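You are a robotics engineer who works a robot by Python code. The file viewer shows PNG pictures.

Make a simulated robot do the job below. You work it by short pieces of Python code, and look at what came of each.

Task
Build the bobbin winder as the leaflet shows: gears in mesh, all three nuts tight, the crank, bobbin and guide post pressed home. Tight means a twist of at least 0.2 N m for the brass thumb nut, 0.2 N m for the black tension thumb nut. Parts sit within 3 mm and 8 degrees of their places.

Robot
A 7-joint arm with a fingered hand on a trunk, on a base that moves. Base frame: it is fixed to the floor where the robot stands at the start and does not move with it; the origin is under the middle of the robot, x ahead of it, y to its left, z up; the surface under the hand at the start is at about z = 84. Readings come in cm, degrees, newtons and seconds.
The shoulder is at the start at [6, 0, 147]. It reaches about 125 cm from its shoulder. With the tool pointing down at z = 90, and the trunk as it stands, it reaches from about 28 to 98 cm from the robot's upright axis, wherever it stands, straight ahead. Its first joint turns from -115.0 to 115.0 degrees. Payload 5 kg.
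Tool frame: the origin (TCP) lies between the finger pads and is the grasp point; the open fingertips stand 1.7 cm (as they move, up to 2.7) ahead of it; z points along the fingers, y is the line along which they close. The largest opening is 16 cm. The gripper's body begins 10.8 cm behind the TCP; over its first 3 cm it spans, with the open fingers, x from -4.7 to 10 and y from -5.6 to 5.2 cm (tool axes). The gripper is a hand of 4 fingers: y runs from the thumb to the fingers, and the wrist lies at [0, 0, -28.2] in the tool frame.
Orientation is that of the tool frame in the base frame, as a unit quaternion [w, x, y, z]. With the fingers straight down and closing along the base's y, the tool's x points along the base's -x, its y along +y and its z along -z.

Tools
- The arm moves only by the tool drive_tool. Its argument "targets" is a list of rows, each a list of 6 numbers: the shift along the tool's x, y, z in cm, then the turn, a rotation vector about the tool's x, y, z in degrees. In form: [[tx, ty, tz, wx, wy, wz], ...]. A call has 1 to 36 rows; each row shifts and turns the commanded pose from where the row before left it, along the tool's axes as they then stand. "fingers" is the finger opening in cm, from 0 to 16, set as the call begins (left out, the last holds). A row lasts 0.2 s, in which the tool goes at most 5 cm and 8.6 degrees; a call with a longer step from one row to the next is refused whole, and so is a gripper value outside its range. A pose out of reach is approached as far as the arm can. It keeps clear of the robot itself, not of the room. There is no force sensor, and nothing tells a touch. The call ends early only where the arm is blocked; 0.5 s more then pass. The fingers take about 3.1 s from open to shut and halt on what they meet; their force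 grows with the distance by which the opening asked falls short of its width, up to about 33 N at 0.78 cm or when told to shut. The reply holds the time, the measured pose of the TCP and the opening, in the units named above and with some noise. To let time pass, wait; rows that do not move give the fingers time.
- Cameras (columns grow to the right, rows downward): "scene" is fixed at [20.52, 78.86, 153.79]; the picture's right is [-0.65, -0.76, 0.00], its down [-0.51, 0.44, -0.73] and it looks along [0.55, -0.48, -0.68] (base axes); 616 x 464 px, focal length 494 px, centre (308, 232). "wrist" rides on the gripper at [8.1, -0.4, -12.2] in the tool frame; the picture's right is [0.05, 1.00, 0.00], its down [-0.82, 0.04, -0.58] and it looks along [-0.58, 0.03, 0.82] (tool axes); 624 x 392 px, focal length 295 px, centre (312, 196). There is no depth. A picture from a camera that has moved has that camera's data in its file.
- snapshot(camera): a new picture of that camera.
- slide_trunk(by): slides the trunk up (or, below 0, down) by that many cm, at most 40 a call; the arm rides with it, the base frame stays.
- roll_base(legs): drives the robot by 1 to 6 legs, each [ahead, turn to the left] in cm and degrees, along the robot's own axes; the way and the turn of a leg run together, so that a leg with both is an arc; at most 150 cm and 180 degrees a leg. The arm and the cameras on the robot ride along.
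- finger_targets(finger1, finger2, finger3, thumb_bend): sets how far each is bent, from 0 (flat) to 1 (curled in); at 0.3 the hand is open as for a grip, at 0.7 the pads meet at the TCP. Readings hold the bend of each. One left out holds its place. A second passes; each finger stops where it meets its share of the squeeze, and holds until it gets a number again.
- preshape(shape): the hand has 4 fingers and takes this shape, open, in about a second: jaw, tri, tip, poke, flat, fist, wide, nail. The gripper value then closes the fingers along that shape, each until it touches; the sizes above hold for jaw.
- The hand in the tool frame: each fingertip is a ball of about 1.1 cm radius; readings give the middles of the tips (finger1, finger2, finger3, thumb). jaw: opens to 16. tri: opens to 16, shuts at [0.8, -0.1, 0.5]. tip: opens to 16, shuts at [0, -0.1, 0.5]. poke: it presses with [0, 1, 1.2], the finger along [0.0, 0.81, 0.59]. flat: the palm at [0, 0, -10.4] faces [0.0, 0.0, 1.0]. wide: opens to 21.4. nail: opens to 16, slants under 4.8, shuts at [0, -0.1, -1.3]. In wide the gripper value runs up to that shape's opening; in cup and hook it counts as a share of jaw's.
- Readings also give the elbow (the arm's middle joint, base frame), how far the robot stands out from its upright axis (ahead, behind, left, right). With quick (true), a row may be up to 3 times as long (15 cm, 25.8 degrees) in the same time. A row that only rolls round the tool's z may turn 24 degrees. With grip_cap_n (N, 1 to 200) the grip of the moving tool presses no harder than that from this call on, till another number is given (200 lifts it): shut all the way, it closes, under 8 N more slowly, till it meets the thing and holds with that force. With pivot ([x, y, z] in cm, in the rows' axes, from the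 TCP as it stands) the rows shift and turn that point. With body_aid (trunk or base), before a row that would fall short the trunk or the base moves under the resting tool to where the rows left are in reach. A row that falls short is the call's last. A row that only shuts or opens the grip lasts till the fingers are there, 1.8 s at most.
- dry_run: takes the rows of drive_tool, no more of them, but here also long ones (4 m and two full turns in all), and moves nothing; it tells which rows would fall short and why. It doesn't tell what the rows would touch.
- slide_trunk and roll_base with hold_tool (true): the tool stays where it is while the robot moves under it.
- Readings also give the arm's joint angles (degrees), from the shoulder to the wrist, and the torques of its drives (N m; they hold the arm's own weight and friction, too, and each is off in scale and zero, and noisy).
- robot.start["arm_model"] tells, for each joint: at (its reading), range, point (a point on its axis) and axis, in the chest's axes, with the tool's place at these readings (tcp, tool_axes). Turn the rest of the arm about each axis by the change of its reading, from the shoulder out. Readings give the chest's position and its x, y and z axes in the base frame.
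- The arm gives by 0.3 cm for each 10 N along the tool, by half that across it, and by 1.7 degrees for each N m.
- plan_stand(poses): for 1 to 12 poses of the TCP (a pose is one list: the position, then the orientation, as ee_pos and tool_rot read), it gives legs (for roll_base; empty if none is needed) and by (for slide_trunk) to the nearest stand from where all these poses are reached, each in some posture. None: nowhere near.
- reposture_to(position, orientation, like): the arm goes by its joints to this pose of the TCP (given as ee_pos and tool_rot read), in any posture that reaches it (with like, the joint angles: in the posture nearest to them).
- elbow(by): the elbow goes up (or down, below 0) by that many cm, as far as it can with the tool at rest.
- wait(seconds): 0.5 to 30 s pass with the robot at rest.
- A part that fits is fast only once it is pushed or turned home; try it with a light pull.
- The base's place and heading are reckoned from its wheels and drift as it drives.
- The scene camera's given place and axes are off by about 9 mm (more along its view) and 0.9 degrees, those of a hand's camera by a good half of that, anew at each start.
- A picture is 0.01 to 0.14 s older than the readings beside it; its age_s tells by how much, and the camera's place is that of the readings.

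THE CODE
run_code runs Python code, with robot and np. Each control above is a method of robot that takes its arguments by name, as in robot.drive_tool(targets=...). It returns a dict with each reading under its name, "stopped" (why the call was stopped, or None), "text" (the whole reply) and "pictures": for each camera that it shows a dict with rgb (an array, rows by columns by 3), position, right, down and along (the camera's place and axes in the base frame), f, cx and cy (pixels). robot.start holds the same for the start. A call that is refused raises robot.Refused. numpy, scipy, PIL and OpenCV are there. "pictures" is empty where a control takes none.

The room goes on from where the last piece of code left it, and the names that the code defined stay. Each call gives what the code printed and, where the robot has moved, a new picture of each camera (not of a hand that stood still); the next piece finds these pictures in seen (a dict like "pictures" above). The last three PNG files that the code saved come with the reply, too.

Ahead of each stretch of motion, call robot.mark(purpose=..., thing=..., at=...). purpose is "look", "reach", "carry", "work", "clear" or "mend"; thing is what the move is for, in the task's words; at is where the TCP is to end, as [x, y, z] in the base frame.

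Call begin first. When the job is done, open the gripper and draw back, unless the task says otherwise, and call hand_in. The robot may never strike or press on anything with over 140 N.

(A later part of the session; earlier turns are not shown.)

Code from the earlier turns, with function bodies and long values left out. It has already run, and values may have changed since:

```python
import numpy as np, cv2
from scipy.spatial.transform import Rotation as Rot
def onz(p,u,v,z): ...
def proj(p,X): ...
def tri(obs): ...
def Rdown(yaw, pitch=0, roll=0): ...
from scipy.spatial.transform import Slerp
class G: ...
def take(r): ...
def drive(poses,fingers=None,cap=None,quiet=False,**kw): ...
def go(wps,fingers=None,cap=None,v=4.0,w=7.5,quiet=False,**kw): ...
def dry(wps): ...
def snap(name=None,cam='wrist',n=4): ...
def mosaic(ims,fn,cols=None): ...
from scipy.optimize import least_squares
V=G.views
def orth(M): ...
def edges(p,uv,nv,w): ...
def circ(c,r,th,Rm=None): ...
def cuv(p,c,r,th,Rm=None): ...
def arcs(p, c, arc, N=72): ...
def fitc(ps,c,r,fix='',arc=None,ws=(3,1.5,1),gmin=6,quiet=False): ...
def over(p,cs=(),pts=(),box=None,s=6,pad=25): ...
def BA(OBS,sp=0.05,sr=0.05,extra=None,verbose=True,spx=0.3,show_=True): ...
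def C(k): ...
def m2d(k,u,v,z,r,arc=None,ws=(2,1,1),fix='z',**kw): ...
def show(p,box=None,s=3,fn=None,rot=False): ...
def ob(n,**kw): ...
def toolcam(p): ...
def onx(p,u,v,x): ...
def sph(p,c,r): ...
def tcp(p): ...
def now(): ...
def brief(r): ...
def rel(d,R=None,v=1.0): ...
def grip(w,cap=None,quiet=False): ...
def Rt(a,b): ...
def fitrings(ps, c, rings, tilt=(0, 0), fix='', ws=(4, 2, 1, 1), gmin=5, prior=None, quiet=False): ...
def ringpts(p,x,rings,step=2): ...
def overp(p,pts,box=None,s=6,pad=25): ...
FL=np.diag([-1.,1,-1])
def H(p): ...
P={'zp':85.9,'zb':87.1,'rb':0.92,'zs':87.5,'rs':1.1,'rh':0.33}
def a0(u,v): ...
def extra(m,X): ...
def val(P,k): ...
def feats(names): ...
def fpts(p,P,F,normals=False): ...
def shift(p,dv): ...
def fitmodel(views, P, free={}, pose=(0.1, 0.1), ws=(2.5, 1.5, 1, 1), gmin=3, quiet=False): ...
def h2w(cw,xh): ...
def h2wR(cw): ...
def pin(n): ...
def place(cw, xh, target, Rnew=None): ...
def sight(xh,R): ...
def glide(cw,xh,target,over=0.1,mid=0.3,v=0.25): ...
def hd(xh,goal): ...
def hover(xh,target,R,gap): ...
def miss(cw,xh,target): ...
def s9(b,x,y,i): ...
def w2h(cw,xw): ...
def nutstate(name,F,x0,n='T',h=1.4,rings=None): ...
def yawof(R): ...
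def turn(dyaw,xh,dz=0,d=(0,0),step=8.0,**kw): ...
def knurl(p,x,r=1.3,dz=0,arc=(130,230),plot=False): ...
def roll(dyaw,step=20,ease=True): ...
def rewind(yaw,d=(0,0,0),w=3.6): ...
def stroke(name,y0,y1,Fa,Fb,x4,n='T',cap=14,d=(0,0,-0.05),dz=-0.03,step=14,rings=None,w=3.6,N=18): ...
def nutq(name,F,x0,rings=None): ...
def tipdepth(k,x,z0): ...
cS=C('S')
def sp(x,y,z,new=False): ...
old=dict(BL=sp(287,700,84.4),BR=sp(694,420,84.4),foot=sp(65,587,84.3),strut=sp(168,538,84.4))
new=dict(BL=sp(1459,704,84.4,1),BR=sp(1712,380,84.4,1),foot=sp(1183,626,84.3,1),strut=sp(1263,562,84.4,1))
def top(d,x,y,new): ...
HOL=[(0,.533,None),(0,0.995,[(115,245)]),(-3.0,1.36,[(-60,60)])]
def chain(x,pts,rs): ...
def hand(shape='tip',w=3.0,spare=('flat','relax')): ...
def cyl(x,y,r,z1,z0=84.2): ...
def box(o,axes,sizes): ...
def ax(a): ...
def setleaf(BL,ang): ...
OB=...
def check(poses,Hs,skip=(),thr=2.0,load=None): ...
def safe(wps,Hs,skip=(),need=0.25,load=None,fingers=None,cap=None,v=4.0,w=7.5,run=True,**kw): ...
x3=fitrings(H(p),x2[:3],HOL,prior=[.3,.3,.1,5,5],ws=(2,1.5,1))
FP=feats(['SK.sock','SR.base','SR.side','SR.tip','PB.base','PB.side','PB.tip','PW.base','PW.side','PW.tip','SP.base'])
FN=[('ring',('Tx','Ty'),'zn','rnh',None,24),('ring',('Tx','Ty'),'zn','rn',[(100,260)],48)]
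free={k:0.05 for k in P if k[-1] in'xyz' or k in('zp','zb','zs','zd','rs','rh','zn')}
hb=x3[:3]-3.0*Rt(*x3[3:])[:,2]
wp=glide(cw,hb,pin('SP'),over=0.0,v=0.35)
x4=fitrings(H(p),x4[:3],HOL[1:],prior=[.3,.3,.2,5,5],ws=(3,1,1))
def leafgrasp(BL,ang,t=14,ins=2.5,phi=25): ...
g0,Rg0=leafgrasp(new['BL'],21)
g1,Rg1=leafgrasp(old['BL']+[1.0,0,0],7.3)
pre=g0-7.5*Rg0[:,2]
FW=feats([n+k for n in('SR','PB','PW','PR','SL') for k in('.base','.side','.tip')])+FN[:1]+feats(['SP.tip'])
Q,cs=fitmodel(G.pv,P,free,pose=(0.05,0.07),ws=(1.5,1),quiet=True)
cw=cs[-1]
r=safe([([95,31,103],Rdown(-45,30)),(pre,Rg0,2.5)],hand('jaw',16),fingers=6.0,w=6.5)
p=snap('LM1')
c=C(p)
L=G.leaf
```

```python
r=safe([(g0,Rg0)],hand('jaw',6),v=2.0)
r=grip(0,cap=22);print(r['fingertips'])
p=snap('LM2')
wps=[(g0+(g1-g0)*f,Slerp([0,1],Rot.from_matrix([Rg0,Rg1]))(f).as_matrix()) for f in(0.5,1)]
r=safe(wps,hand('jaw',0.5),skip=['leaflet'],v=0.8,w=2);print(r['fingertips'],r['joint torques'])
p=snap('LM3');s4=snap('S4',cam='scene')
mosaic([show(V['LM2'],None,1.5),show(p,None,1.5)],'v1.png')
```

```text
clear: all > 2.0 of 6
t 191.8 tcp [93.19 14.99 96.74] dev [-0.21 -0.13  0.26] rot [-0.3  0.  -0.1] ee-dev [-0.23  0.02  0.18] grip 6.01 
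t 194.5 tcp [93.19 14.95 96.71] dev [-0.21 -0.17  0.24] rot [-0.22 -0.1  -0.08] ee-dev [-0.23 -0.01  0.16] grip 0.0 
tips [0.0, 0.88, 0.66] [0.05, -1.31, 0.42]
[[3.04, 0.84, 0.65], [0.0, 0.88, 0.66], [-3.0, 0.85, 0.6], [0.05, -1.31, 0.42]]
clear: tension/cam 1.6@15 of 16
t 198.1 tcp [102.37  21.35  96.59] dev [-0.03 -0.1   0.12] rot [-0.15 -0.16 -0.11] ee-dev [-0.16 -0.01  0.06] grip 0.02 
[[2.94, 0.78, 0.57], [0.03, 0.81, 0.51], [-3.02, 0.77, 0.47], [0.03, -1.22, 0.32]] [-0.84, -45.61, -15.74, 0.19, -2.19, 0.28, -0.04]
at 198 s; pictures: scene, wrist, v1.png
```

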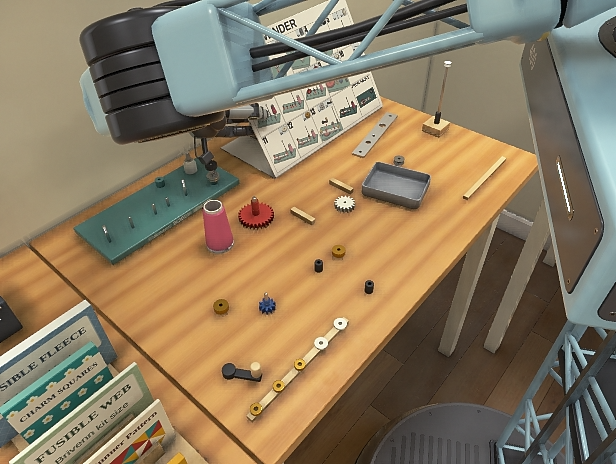

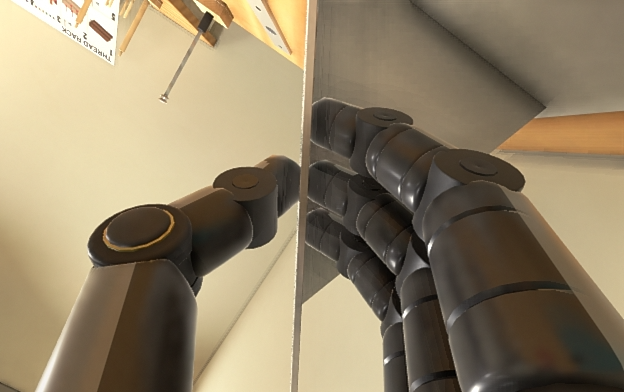

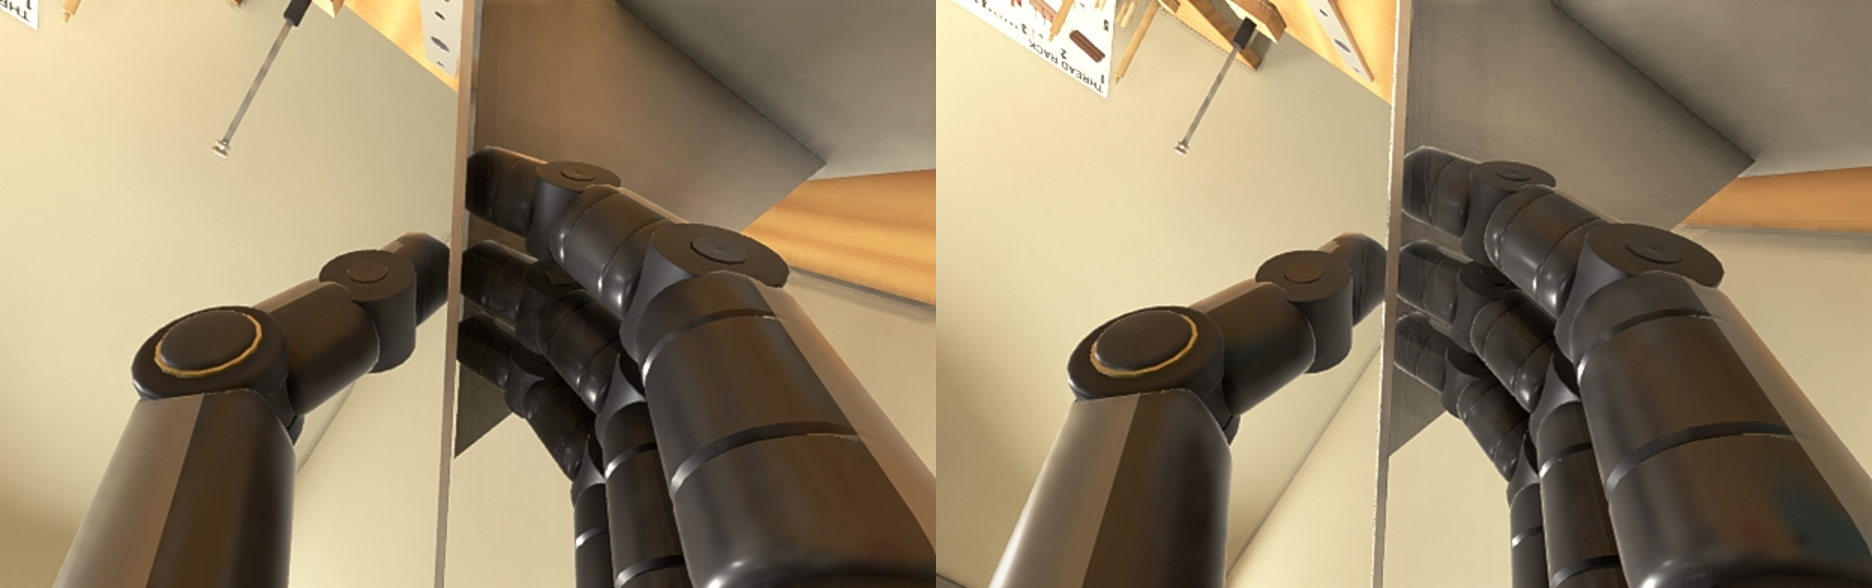

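```python
im=show(s4,(205,70,405,190),7,'v2.png')
r=grip(6.0,cap=22)
setleaf(old['BL']+[1.0,0,0],7.3)
robot.mark(purpose="clear",thing="leaflet",at=[88,15,108])
back=g1-6.5*Rg1[:,2]
wps=[(back,Rg1,2.2),([94,27,106],Rdown(-55,35),3),([83,8,108],Rdown(-30,5)),([80,-11,108],Rdown(-25))]
r=safe(wps,hand('jaw',6),w=6.5);print(r['joint angles'],r['elbow'])
robot.mark(purpose="reach",thing="guide post",at=[82.6,-19.9,93])
r=take(robot.preshape(shape='tip'))
p=snap('P0');s5=snap('S5',cam='scene')
show(p,(130,60,430,360),4,'v1.png');
```

```text
t 200.1 tcp [102.29  21.42  96.55] dev [-0.11 -0.03  0.08] rot [-0.24  0.14  0.1 ] ee-dev [-0.18 -0.06  0.07] grip 5.94 
tips [0.05, 4.0, 0.62] [-0.01, -4.22, 0.33]
clear: leaflet/spare 1.1@5, tension/cam 1.7@0 of 23
t 205.8 tcp [ 79.72 -10.99 108.28] dev [-0.28  0.01  0.28] rot [-0.36  0.13 -0.24] ee-dev [-0.25 -0.01  0.26] grip 5.95 
[73.5, 49.2, -0.1, 105.7, -0.2, 25.2, -102.8] [61.54, 3.81, 176.36]
at 207 s; pictures: scene, wrist, v2.png, v1.png
```

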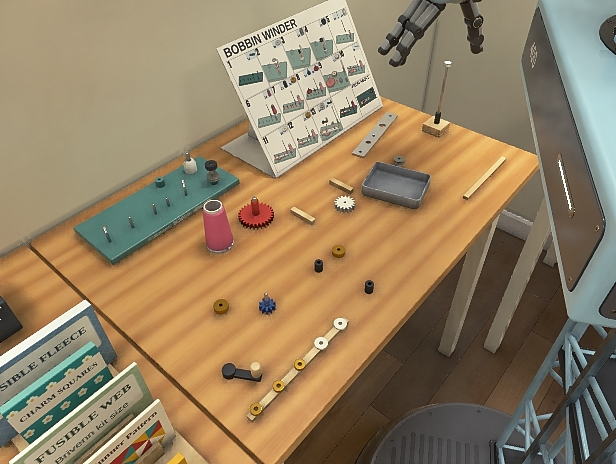

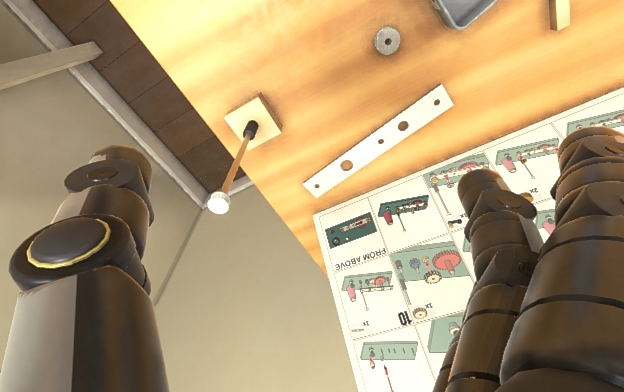

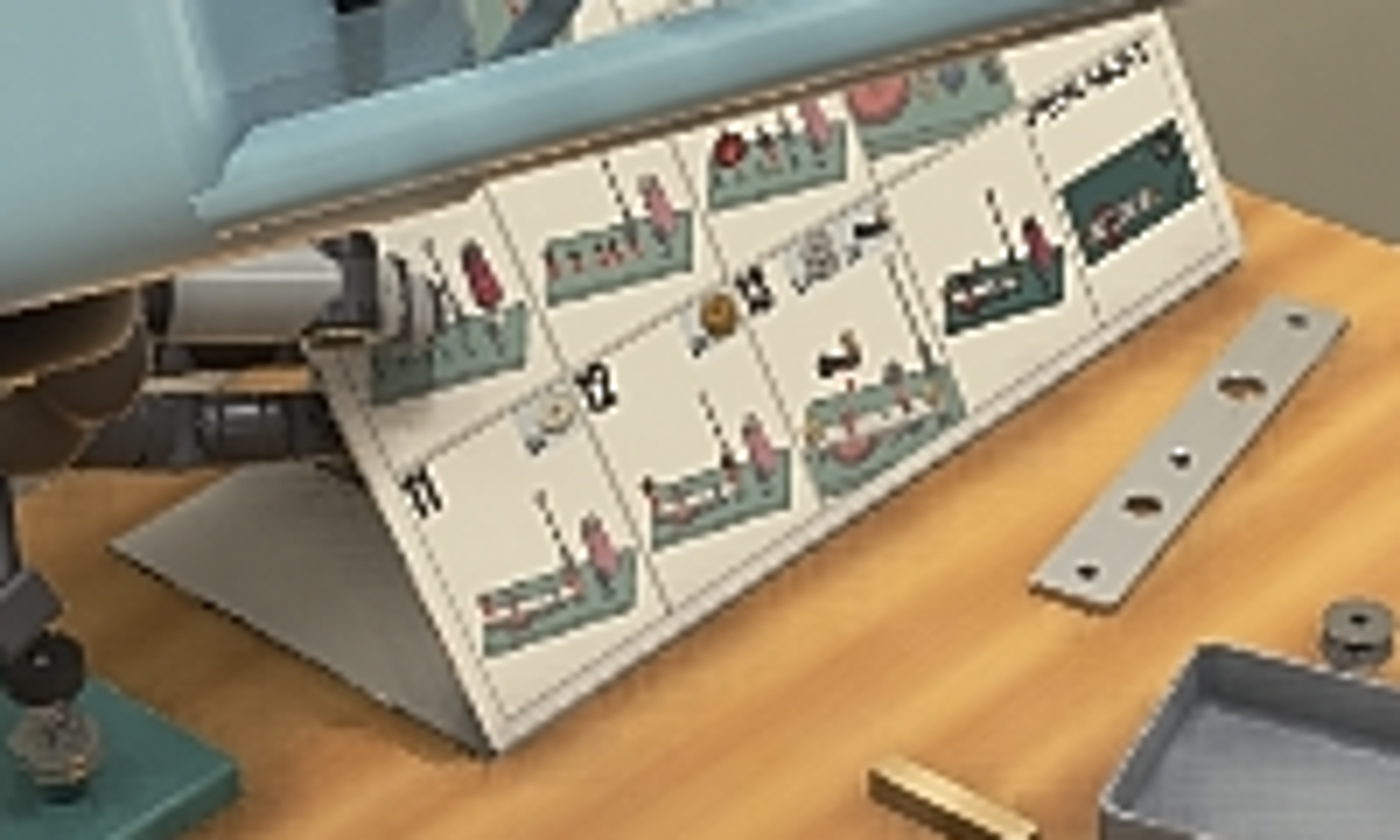

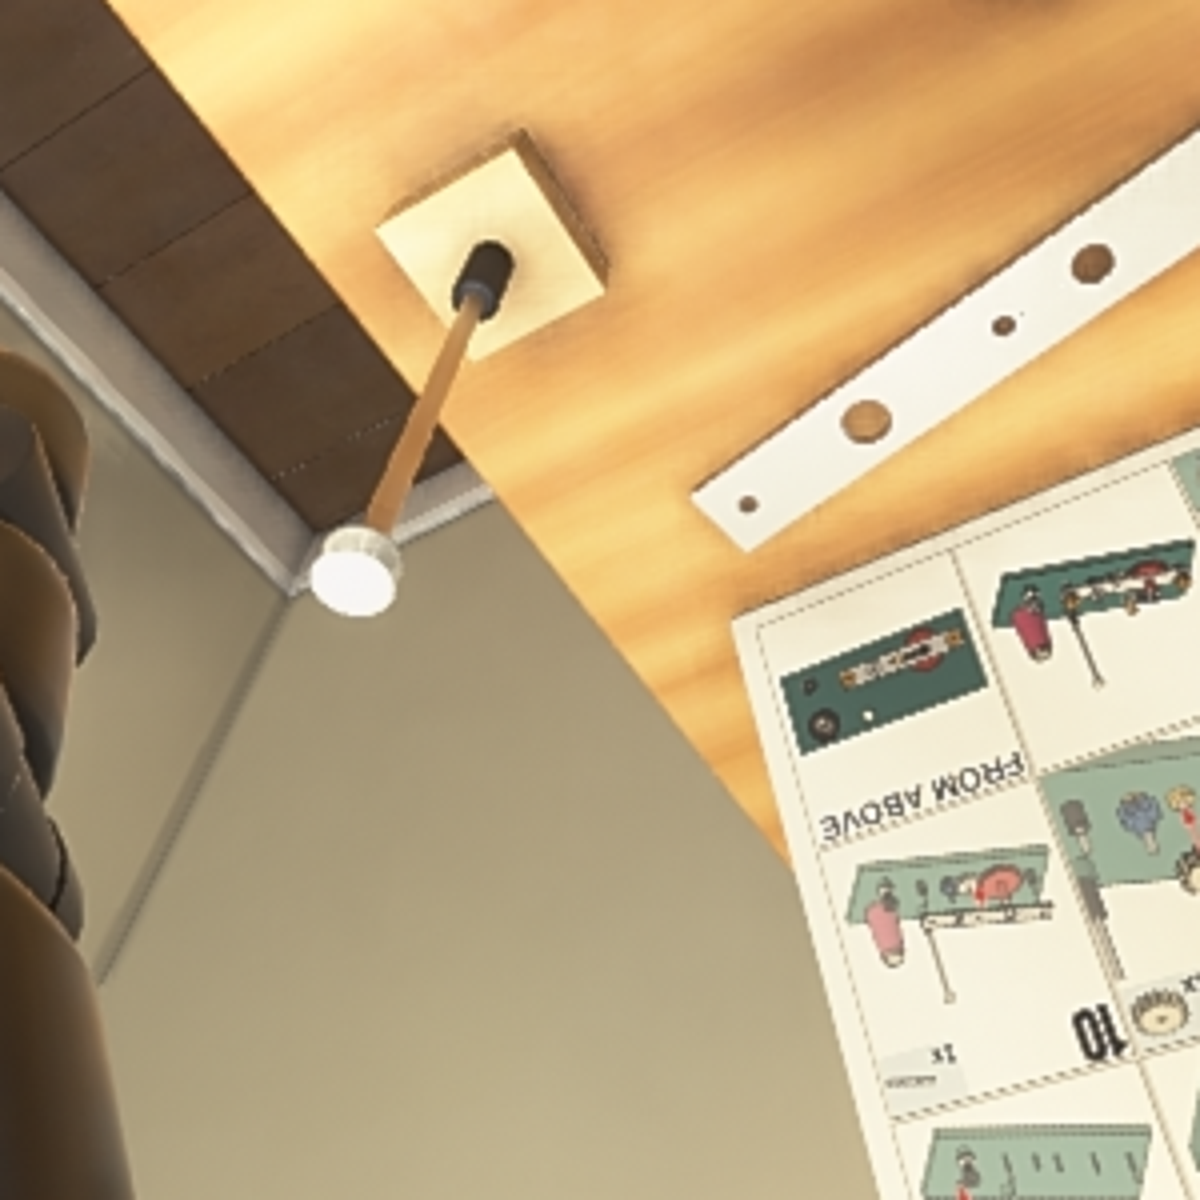

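```python
BLn=onz(cS,205+490/7,70+757/7,84.4);BRn=onz(cS,205+1243/7,70+258/7,84.4);print('leaflet now',BLn-old['BL'],BRn-old['BR'])
e_=BRn-BLn;setleaf(BLn,np.degrees(np.arctan2(e_[0],-e_[1])))
cP=C('P0');cB=C('B0')
ptop,res=tri([(cP,218.25,205.75),(cB,276,350),(cS,447.7,62.7)]);print(ptop,res)
print(tri([(cP,218.25,205.75),(cB,276,350),(C('LM1'),422/2.5,209/2.5)]))
ft,res=tri([(cP,249.3,134.3),(cB,286,255.5),(cS,438.4,112.3)]);print(ft,res)
fb,res=tri([(cP,253.3,125.5),(cB,286.8,242.8),(cS,436.9,122.9)]);print(fb,res)
a=fitc(cP,ptop,0.8,fix='z',arc=[(90,270)]);b=fitc(cP,ft,0.6,fix='z',arc=[(60,140),(220,300)])
barh=[onz(cP,u,v,84.7) for u,v in[(437.5,102),(130+1093/4,60+263/4),(130+1004/4,60+326/4),(130+867/4,60+421/4),(130+748/4,60+504/4)]];print(np.array(barh),np.linalg.norm(np.diff(barh,axis=0),axis=1))
```

```text
leaflet now [0.95 0.28 0.  ] [ 0.37 -0.26  0.  ]
[ 82.49 -19.58 102.3 ] [array([0.2, 0.2]), array([ 0.3, -0.2]), array([ 0.2, -0. ])]
(array([ 82.53, -19.65, 102.24]), [array([-0.2,  0.4]), array([ 0.2, -0.4]), array([-0.1, -0. ])])
[ 82.36 -19.36  89.43] [array([ 0.6, -0.1]), array([-0.2,  1. ]), array([0.1, 0.4])]
[ 82.48 -19.61  86.4 ] [array([-0.3, -0.1]), array([ 0. , -0.3]), array([-0.1, -0.1])]
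c [82.482, -19.598, 102.301] r 0.796 med 0.09 n 37
c [82.371, -19.487, 89.427] r 0.682 med 0.09 n 34
[[ 88.52   1.81  84.7 ]
 [ 89.99  -2.61  84.7 ]
 [ 91.07  -5.73  84.7 ]
 [ 92.81 -10.96  84.7 ]
 [ 94.51 -16.    84.7 ]] [4.66 3.31 5.51 5.31]
at 207 s; pictures: none, as the robot has not moved
```

```python
R=Rdown(-20);pa=np.array([82.49,-19.6]);tdev=np.array([-0.25,-0.02,0.25])
tg=np.r_[pa,92.75]-R@FL@[0,-0.12,0]-tdev
r=safe([(tg+[0,0,13],R,2.5),(tg+[0,0,7],R,1.5),(tg,R,1.5)],hand('tip',4.0,('flat',)),skip=[('post','body')],fingers=3.6)
p=snap('P1');print(r['fingertips'])
PP=dict(x=pa[0],y=pa[1],z0=86.35,z1=89.35,r=.68,rr=.3,z2=102.3)
FPo=[('side',('x','y'),'z0','z1','r',8),('ring',('x','y'),'z0','r',[(-70,70)],36),('side',('x','y'),91.5,98,'rr',14)]
c=C(p);Q,_=fitmodel([(c,FPo),(cP,FPo[:2]+[('side',('x','y'),91.5,100,'rr',14),('ring',('x','y'),'z2',.795,[(90,270)],36)])],PP,dict(x=.2,y=.2,z0=.2,r=.05,rr=.05,z2=.2),pose=(.06,.08),ws=(3,2,1));PP.update(Q);c=_[0]
print('rod in hand',w2h(c,[PP['x'],PP['y'],G.ap[2]-0.5]),'top',w2h(c,[PP['x'],PP['y'],PP['z2']]))
overp(c,list(fpts(c,PP,FPo)),box=(200,70,420,390),s=4).save('v1.png')
```

```text
clear: post/pinch 0.3@14 of 15
t 210.1 tcp [ 82.69 -19.52  92.72] dev [-0.09 -0.05  0.22] rot [-0.22  0.15 -0.11] ee-dev [-0.18  0.12  0.35] grip 3.64 
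[[3.02, 12.42, -1.4], [-0.01, 2.74, 0.58], [-3.0, 12.16, -1.21], [0.05, -3.05, 0.42]]
{'x': (np.float64(82.526), np.float64(0.068)), 'y': (np.float64(-19.621), np.float64(0.057)), 'z0': (np.float64(86.434), np.float64(0.146)), 'r': (np.float64(0.675), np.float64(0.007)), 'rr': (np.float64(0.294), np.float64(0.004)), 'z2': (np.float64(102.267), np.float64(0.082))}
view [-0.016, -0.001, -0.011, 0.064, -0.014, -0.001] sd [0.05, 0.05, 0.06, 0.04, 0.07, 0.08]
view [0.012, 0.003, 0.006, 0.017, -0.027, 0.005] sd [0.05, 0.05, 0.06, 0.06, 0.06, 0.08]
rod in hand [-0.1  -0.16 -0.49] top [-0.12 -0.19  9.56]
at 210 s; pictures: scene, wrist, v1.png
```

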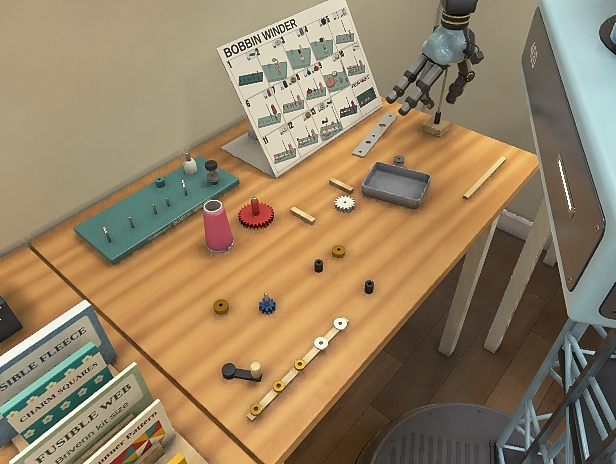

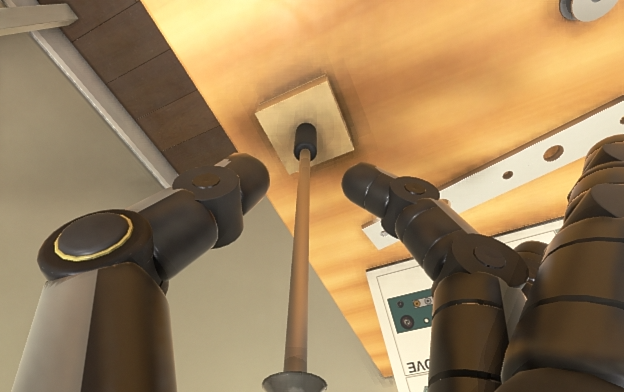

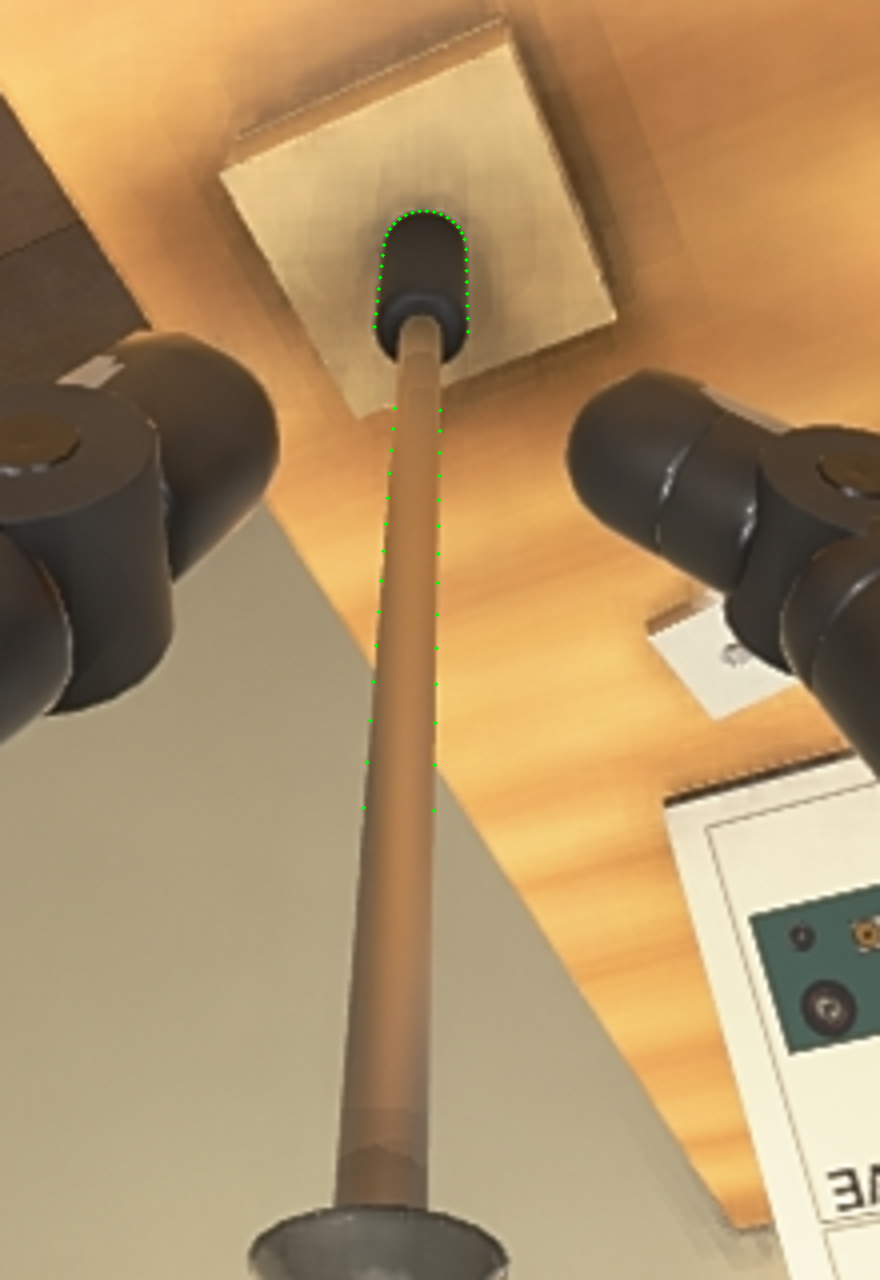

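```python
ph=H(p)
def ballfit(ph,c,r,arc):
    x=np.array(c,float)
    for w in(3,1.5):
        S_=np.array(sph(ph,x,r))[arc];uv=proj(ph,S_);n=uv-proj(ph,x);n/=np.linalg.norm(n,axis=1)[:,None];ed,g=edges(ph,uv,n,w)
        s=least_squares(lambda y:np.sum((proj(ph,np.array(sph(ph,[y[0],y[1],x[2]],y[2]))[arc])-ed)*n,1),[x[0],x[1],r],loss='cauchy',f_scale=.4);x[:2]=s.x[:2];r=s.x[2]
    return x,r
for c_,r_ in(([0,2.74,-.58],1.05),([0,-3.05,-.42],1.3)):
    S_=np.array(sph(ph,c_,r_));uv=proj(ph,S_)-proj(ph,c_);ang=np.degrees(np.arctan2(-uv[:,1],uv[:,0]*(-1 if c_[1]>0 else 1)));print(ballfit(ph,c_,r_,np.where((ang>-50)&(ang<85))[0]))
d=G.R@FL@[-0.12,-0.03,0]
r=drive([(G.p+d,G.R)],quiet=True)
r=grip(0,cap=12);print(r['fingertips'])
p=snap('P2')
show(p,(220,90,400,390),4,'v1.png');
```

```text
(array([ 0.01,  2.74, -0.58]), np.float64(0.9817723908576502))
(array([ 0.03, -3.06, -0.42]), np.float64(1.1978676772251264))
t 213.1 tcp [ 82.26 -19.47  92.67] dev [-0.4  -0.02  0.17] rot [-0.22  0.14 -0.06] ee-dev [-0.45  0.08  0.07] grip 0.36 
tips [0.03, 0.73, 0.6] [-0.03, -1.52, 0.29]
[[3.01, 10.84, -0.21], [0.03, 0.73, 0.6], [-3.05, 11.05, -0.4], [-0.03, -1.52, 0.29]]
at 213 s; pictures: scene, wrist, v1.png
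```

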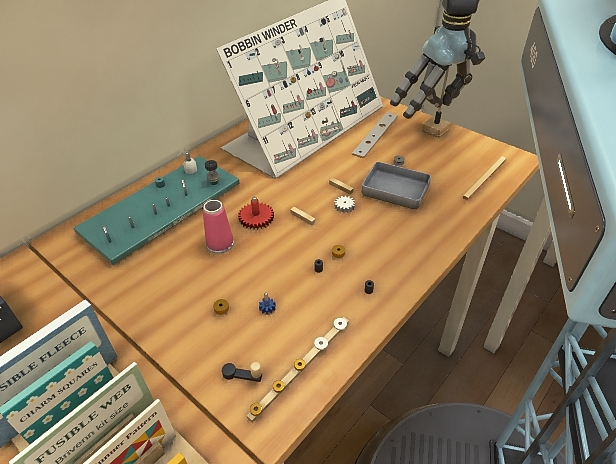

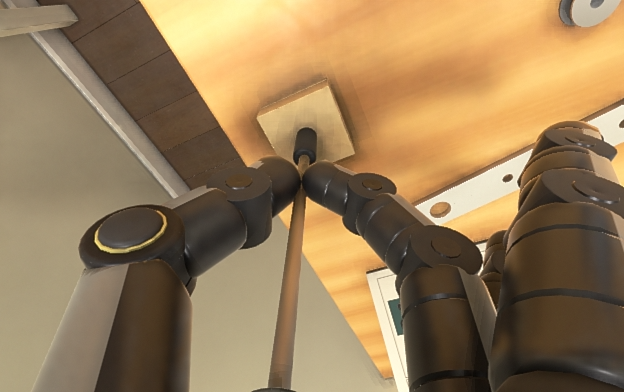

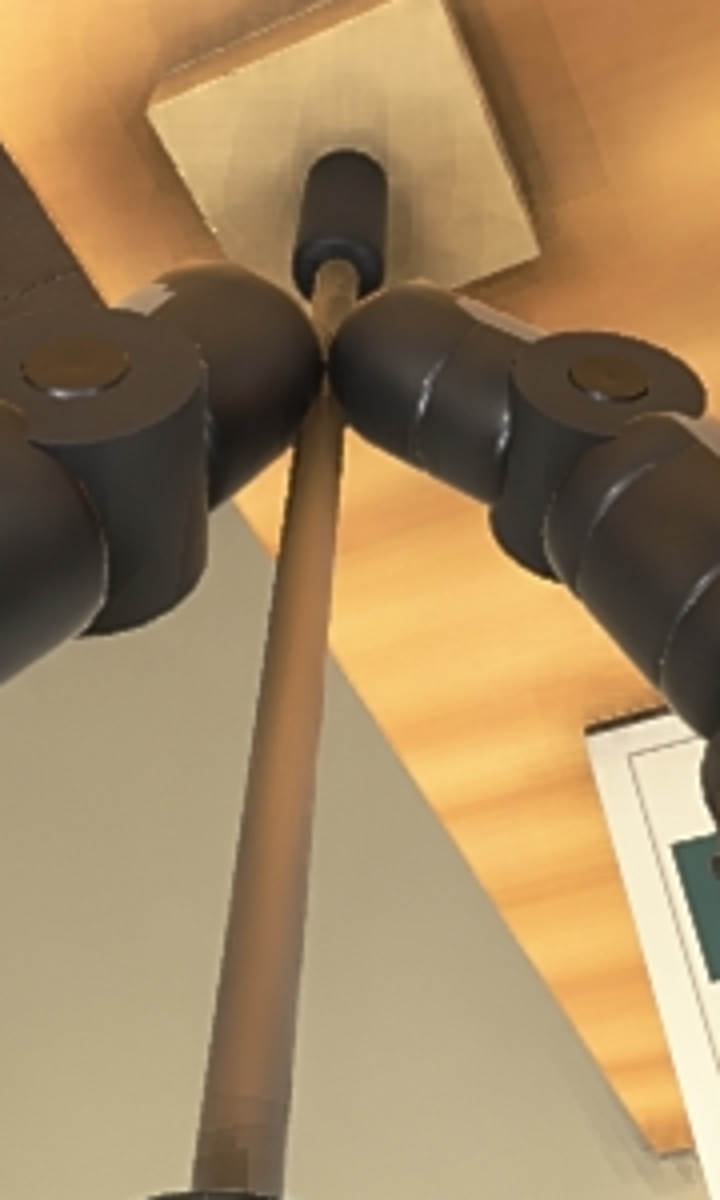

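```python
def bodypts(p,x,parts,normals=False):
    # parts: ('ring',dz,r,arc,N) or ('side',dz0,dz1,r,n[,signs]) along a tilted axis through x[:3]
    Rm=Rt(*x[3:5]);a=Rm[:,2];Xs=[];Ns=[]
    for f in parts:
        if f[0]=='ring':
            c=x[:3]+a*f[1];th=arcs(p,c,f[3],f[4]);Xs.append(circ(c,f[2],th,Rm))
            if normals:Ns.append(cuv(p,c,f[2],th,Rm)[1])
        else:
            d=p['position']-x[:3];d=d-a*(d@a);L=np.linalg.norm(d);d/=L;t=np.cross(a,d);r=f[3];zs=np.linspace(f[1],f[2],f[4])
            for sg in(f[5] if len(f)>5 else(1,-1)):
                q=x[:3]+zs[:,None]*a+r*(d*r/L+sg*t*np.sqrt(1-(r/L)**2));Xs.append(q)
                if normals:
                    u=proj(p,q[-1])-proj(p,q[0]);u/=np.linalg.norm(u);Ns.append(np.tile([u[1],-u[0]],(len(zs),1)))
    return (np.concatenate(Xs),np.concatenate(Ns)) if normals else np.concatenate(Xs)
def fitbody(p,x0,parts,prior=(.5,.5,.3,5,5),ws=(4,2,1,1),gmin=4,quiet=False):
    x0=np.array(x0,float);x=x0.copy();pr=np.array(prior,float)
    for w in ws:
        Xs,N=bodypts(p,x,parts,True);ed,g=edges(p,proj(p,Xs),N,w);wt=np.clip((g-gmin)/8,0,1);s_=0.3 if w<2 else w/3
        def f(y):
            r=np.sum((proj(p,bodypts(p,y,parts))-ed)*N,1);return np.r_[np.sign(r)*np.sqrt(np.log1p((r/s_)**2))*wt*s_/0.35,(y-x0)/pr]
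        s=least_squares(f,x,x_scale=pr,max_nfev=40);x=s.x
    if not quiet:print('body',np.round(x[:3],3).tolist(),'tilt',np.round(x[3:],1).tolist(),'sd',np.sqrt(np.diag(np.linalg.inv(s.jac.T@s.jac))).round(2).tolist())
    return x
# reference point: foot of the sleeve
POST=[('ring',0,.675,[(-70,70)],36),('side',0.2,2.8,.675,8),('side',7.8,13.5,.294,16)]
xa=fitbody(H('P1'),w2h(c,[PP['x'],PP['y'],PP['z0']]).tolist()+[0,0],POST,prior=(.5,.5,.05,5,5))
xb=fitbody(H('P2'),[0.2,-0.1,xa[2],2,0.5],POST,prior=(.5,.5,.05,5,5),ws=(7,4,2,1,1))
at=lambda x,z:x[:3]+Rt(*x[3:])[:,2]*(z-x[2])/Rt(*x[3:])[2,2]
print(at(xa,-.5),at(xb,-.5))
overp(H('P2'),list(bodypts(H('P2'),xb,POST)),box=(240,110,380,390),s=4).save('v1.png')
```

```text
body [-0.101, -0.142, -6.268] tilt [0.2, 0.2] sd [0.02, 0.01, 0.05, 0.03, 0.36]
body [0.202, -0.091, -6.256] tilt [1.8, 0.9] sd [0.02, 0.01, 0.05, 0.04, 0.39]
[-0.08 -0.16 -0.5 ] [ 0.29 -0.28 -0.5 ]
at 213 s; pictures: v1.png
```

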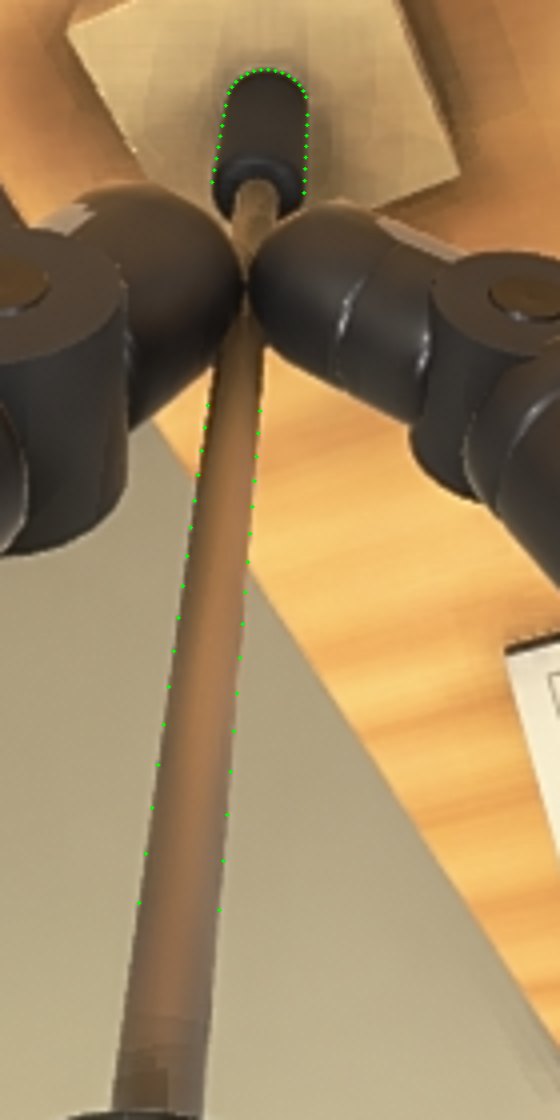

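```python
robot.mark(purpose="mend",thing="guide post",at=[82.6,-19.5,92.7])
r=grip(1.8,cap=12)
p=snap('P3');xa=fitbody(H(p),[0.2,-0.1,xa[2],0.5,0.3],POST,prior=(.5,.5,.05,3,1),ws=(7,4,2,1,1));print(at(xa,-.5))
r=drive([(G.p+hd(at(xa,-.5),[0.02,-0.25,-.5])*0.8,G.R)])
p=snap('P4');xa=fitbody(H(p),[0.0,-0.2,xa[2],0.5,0.3],POST,prior=(.5,.5,.05,3,1),ws=(7,4,2,1,1));print(at(xa,-.5))
```

```text
t 214.6 tcp [ 82.26 -19.48  92.69] dev [-0.4  -0.03  0.19] rot [-0.26  0.15 -0.07] ee-dev [-0.46  0.07  0.1 ] grip 1.81 
tips [-0.02, 1.89, 0.65] [-0.02, -2.21, 0.37]
body [0.148, -0.048, -6.268] tilt [0.2, 0.5] sd [0.02, 0.01, 0.05, 0.03, 0.35]
[ 0.2  -0.07 -0.5 ]
t 215.4 tcp [ 82.68 -19.44  92.88] dev [-0.17 -0.07  0.38] rot [-0.18  0.06 -0.02] ee-dev [-0.16 -0.01  0.28] grip 1.82 
body [-0.123, -0.208, -6.262] tilt [0.2, 0.3] sd [0.02, 0.01, 0.05, 0.03, 0.33]
[-0.09 -0.23 -0.5 ]
at 215 s; pictures: scene, wrist
```

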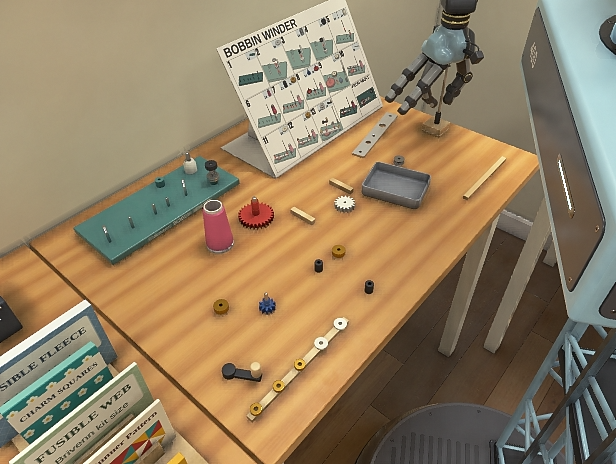

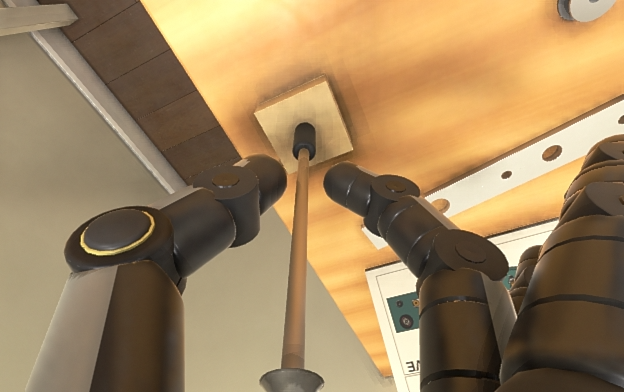

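```python
r=grip(0,cap=10);print(r['fingertips'])
p=snap('P5');xb=fitbody(H(p),[-0.07,-0.2,-6.35,0.5,0.3],POST,prior=(.5,.5,.05,3,1),ws=(7,4,2,1,1));print(at(xb,-.5))
show(p,(240,110,380,250),5,'v1.png');
```

```text
t 216.9 tcp [ 82.68 -19.44  92.86] dev [-0.16 -0.07  0.36] rot [-0.18  0.05 -0.01] ee-dev [-0.16 -0.01  0.27] grip 0.08 
tips [0.05, 1.15, 0.58] [0.03, -1.31, 0.39]
[[3.02, 11.06, -0.39], [0.05, 1.15, 0.58], [-2.94, 11.31, -0.44], [0.03, -1.31, 0.39]]
body [-0.051, -0.173, -6.347] tilt [1.3, 0.4] sd [0.02, 0.01, 0.05, 0.06, 0.97]
[-0.01 -0.31 -0.5 ]
at 217 s; pictures: scene, wrist, v1.png
```

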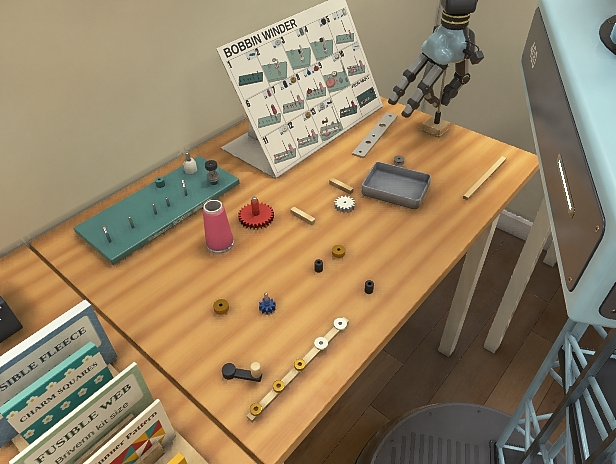

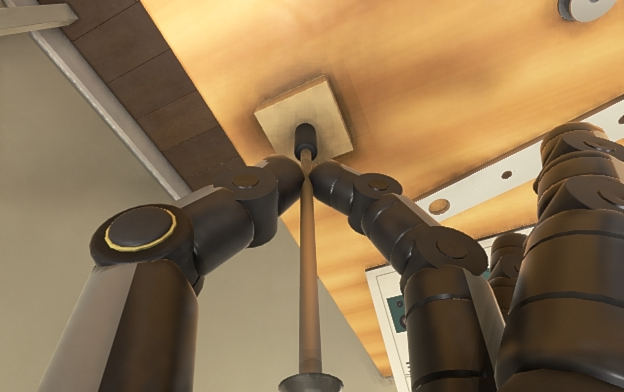

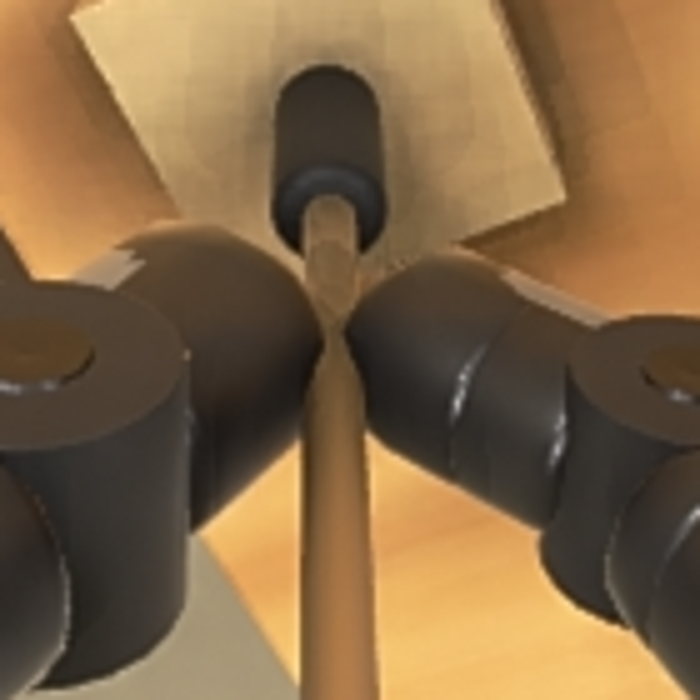

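```python
xb=fitbody(H(p),[-0.05,-0.2,-6.35,-1.2,0.3],POST,prior=(.5,.5,.05,3,1),ws=(4,2,1,1));print(at(xb,-.5))
robot.mark(purpose="carry",thing="guide post",at=[108.8,44.6,94])
r=go([rel(G.R@FL@[0,-0.08,0.3],v=0.2),rel(G.R@FL@[0,-0.08,2.2],v=0.6),rel([0,0,4.5],v=1.2)]);print(r['fingertips'])
p=snap('P6');xb=fitbody(H(p),xb,POST,prior=(.5,.5,.05,3,3),ws=(7,4,2,1,1));print(at(xb,-.5))
s6=snap('S6',cam='scene')
mosaic([show(p,(260,80,350,200),8),show(s6,(410,60,470,145),11)],'v1.png')
```

```text
body [-0.054, -0.188, -6.341] tilt [-1.5, 0.2] sd [0.02, 0.01, 0.05, 0.04, 0.34]
[-0.04 -0.03 -0.5 ]
t 219.1 tcp [ 82.49 -19.45  97.07] dev [-0.35 -0.08  0.07] rot [-0.13  0.03 -0.03] ee-dev [-0.19  0.04  0.11] grip 0.03 
[[2.97, 9.48, 0.61], [0.05, 1.15, 0.58], [-3.0, 9.46, 0.39], [0.03, -1.31, 0.39]]
body [-0.043, -0.317, -6.331] tilt [-3.0, 0.1] sd [0.02, 0.01, 0.05, 0.05, 0.35]
[-0.03 -0.02 -0.5 ]
at 219 s; pictures: scene, wrist, v1.png
```

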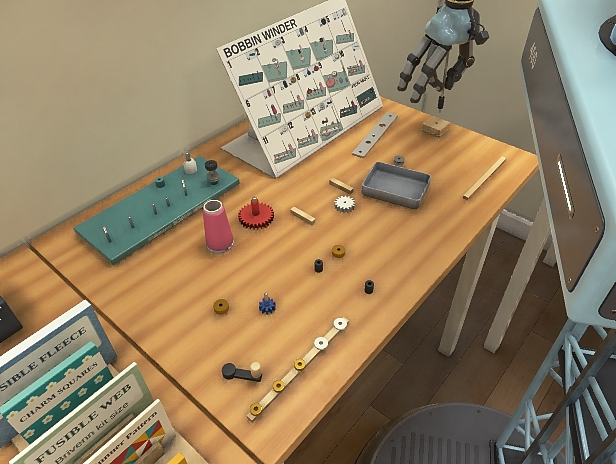

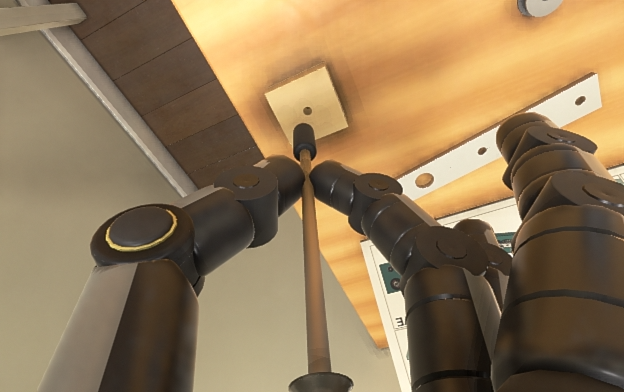

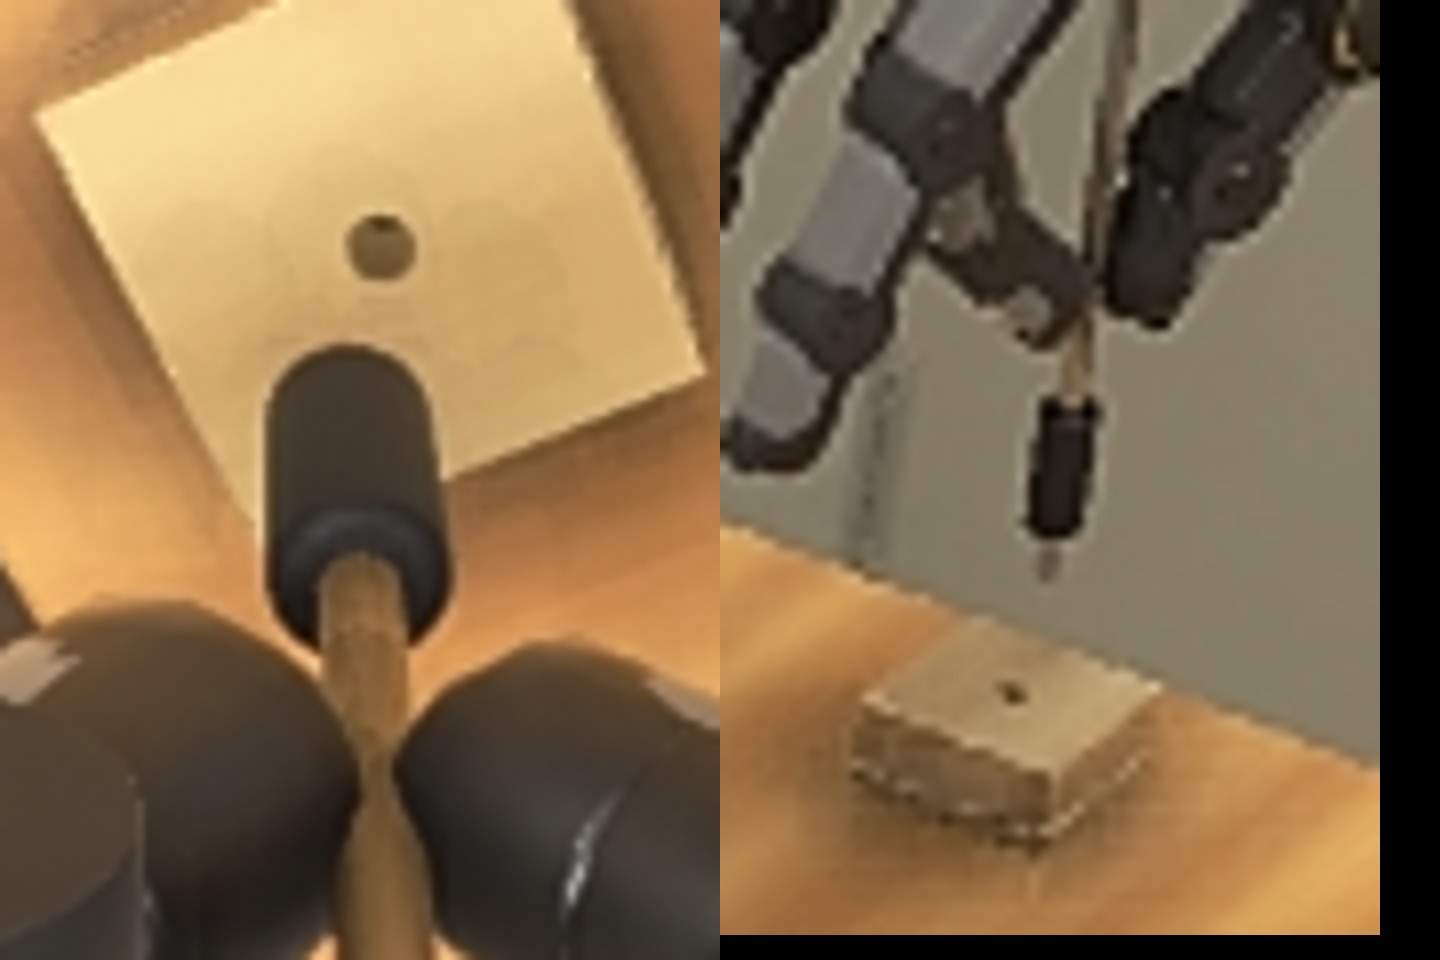

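```python
cw=C(p);foot=h2w(cw,xb[:3]);axw=h2wR(cw)@Rt(*xb[3:])[:,2]
for L in(1.0,1.2,1.4,1.6):print(L,proj(C(s6),foot-L*axw).round(1),end=' ')
print('foot',proj(C(s6),foot),'seen tip',(439.6,112.4),'seen sleeve bottom edge',60+541/11,proj(C(s6),foot+[-.36,.57,0])[1])
SL_=1.3;hb=xb[:3]-SL_*Rt(*xb[3:])[:,2];R=Rdown(7,0,3.2);print(R@FL@Rt(*xb[3:])[:,2])
sock=np.array([P['SKx'],P['SKy'],P['zs']]);G.pdev=np.array([-0.15,0.02,0.22]);hp=hover(hb,sock,R,2.6);print(hp)
OB['post']=cyl(82.5,-19.6,3,86.4)
load=[(0,-.3,z,.7) for z in np.arange(3,8,0.7)]
wps=[([83,-12,100],Rdown(-15)),([87,18,101],Rdown(2)),([97,38,101.5],R),(hp+[-0.7,-0.3,2.2],R,2.5),(hp,R,1.2)]
r=safe(wps,hand('tip',0.2),load=load,v=3.5)
p=snap('P7',n=6);print(r['fingertips'],r['joint angles'])
xb=fitbody(H(p),xb,POST,prior=(.5,.5,.05,3,3),ws=(7,4,2,1,1));print(at(xb,-.5))
FK=feats(['SK.sock']+[n+k for n in('SR','PB','PW') for k in('.base','.tip')]+['PR.base','PR.tip'])
_,(cw,)=fitmodel([(C(p),FK)],P,ws=(4,2,1,1))
hb=xb[:3]-SL_*Rt(*xb[3:])[:,2];miss(cw,hb,sock);print('axis',h2wR(cw)@Rt(*xb[3:])[:,2])
overp(cw,list(fpts(cw,P,FK))+[h2w(cw,q) for q in bodypts(H(p),xb,POST)],box=(170,0,540,230),s=5).save('v1.png')
```

```text
1.0 [440. 111.] 1.2 [439.9 111.7] 1.4 [439.8 112.4] 1.6 [439.7 113.1] foot [440.45 107.44] seen tip (439.6, 112.4) seen sleeve bottom edge 109.18181818181819 108.79286815131603
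[ 0. -0.  1.]
[107.98  44.2   97.51]
clear: SK/load 1.4@26, wall/body 1.4@26, SR/load 1.9@21 of 27
t 224.9 tcp [107.86  44.13  97.67] dev [-0.12 -0.07  0.17] rot [-0.09 -0.1  -0.06] ee-dev [-0.22 -0.05  0.03] grip 0.16 
[[2.97, 9.48, 0.61], [0.03, 1.22, 0.7], [-3.0, 9.46, 0.39], [0.06, -1.17, 0.31]] [27.3, 70.1, 3.1, 72.7, 0.5, 37.0, -88.1]
body [-0.15, -0.563, -6.331] tilt [-2.3, -20.3] sd [0.02, 0.02, 0.05, 0.09, 0.12]
[-2.3  -0.32 -0.5 ]
view [-0.01, -0.048, 0.051, 0.076, 0.164, -0.102] sd [0.03, 0.03, 0.02, 0.07, 0.07, 0.03]
gap 2.65 miss at meeting [ 0.41 -0.35] pdev [-0.18 -0.12  0.2 ]
axis [-0.34 -0.05  0.94]
at 226 s; pictures: scene, wrist, v1.png
```

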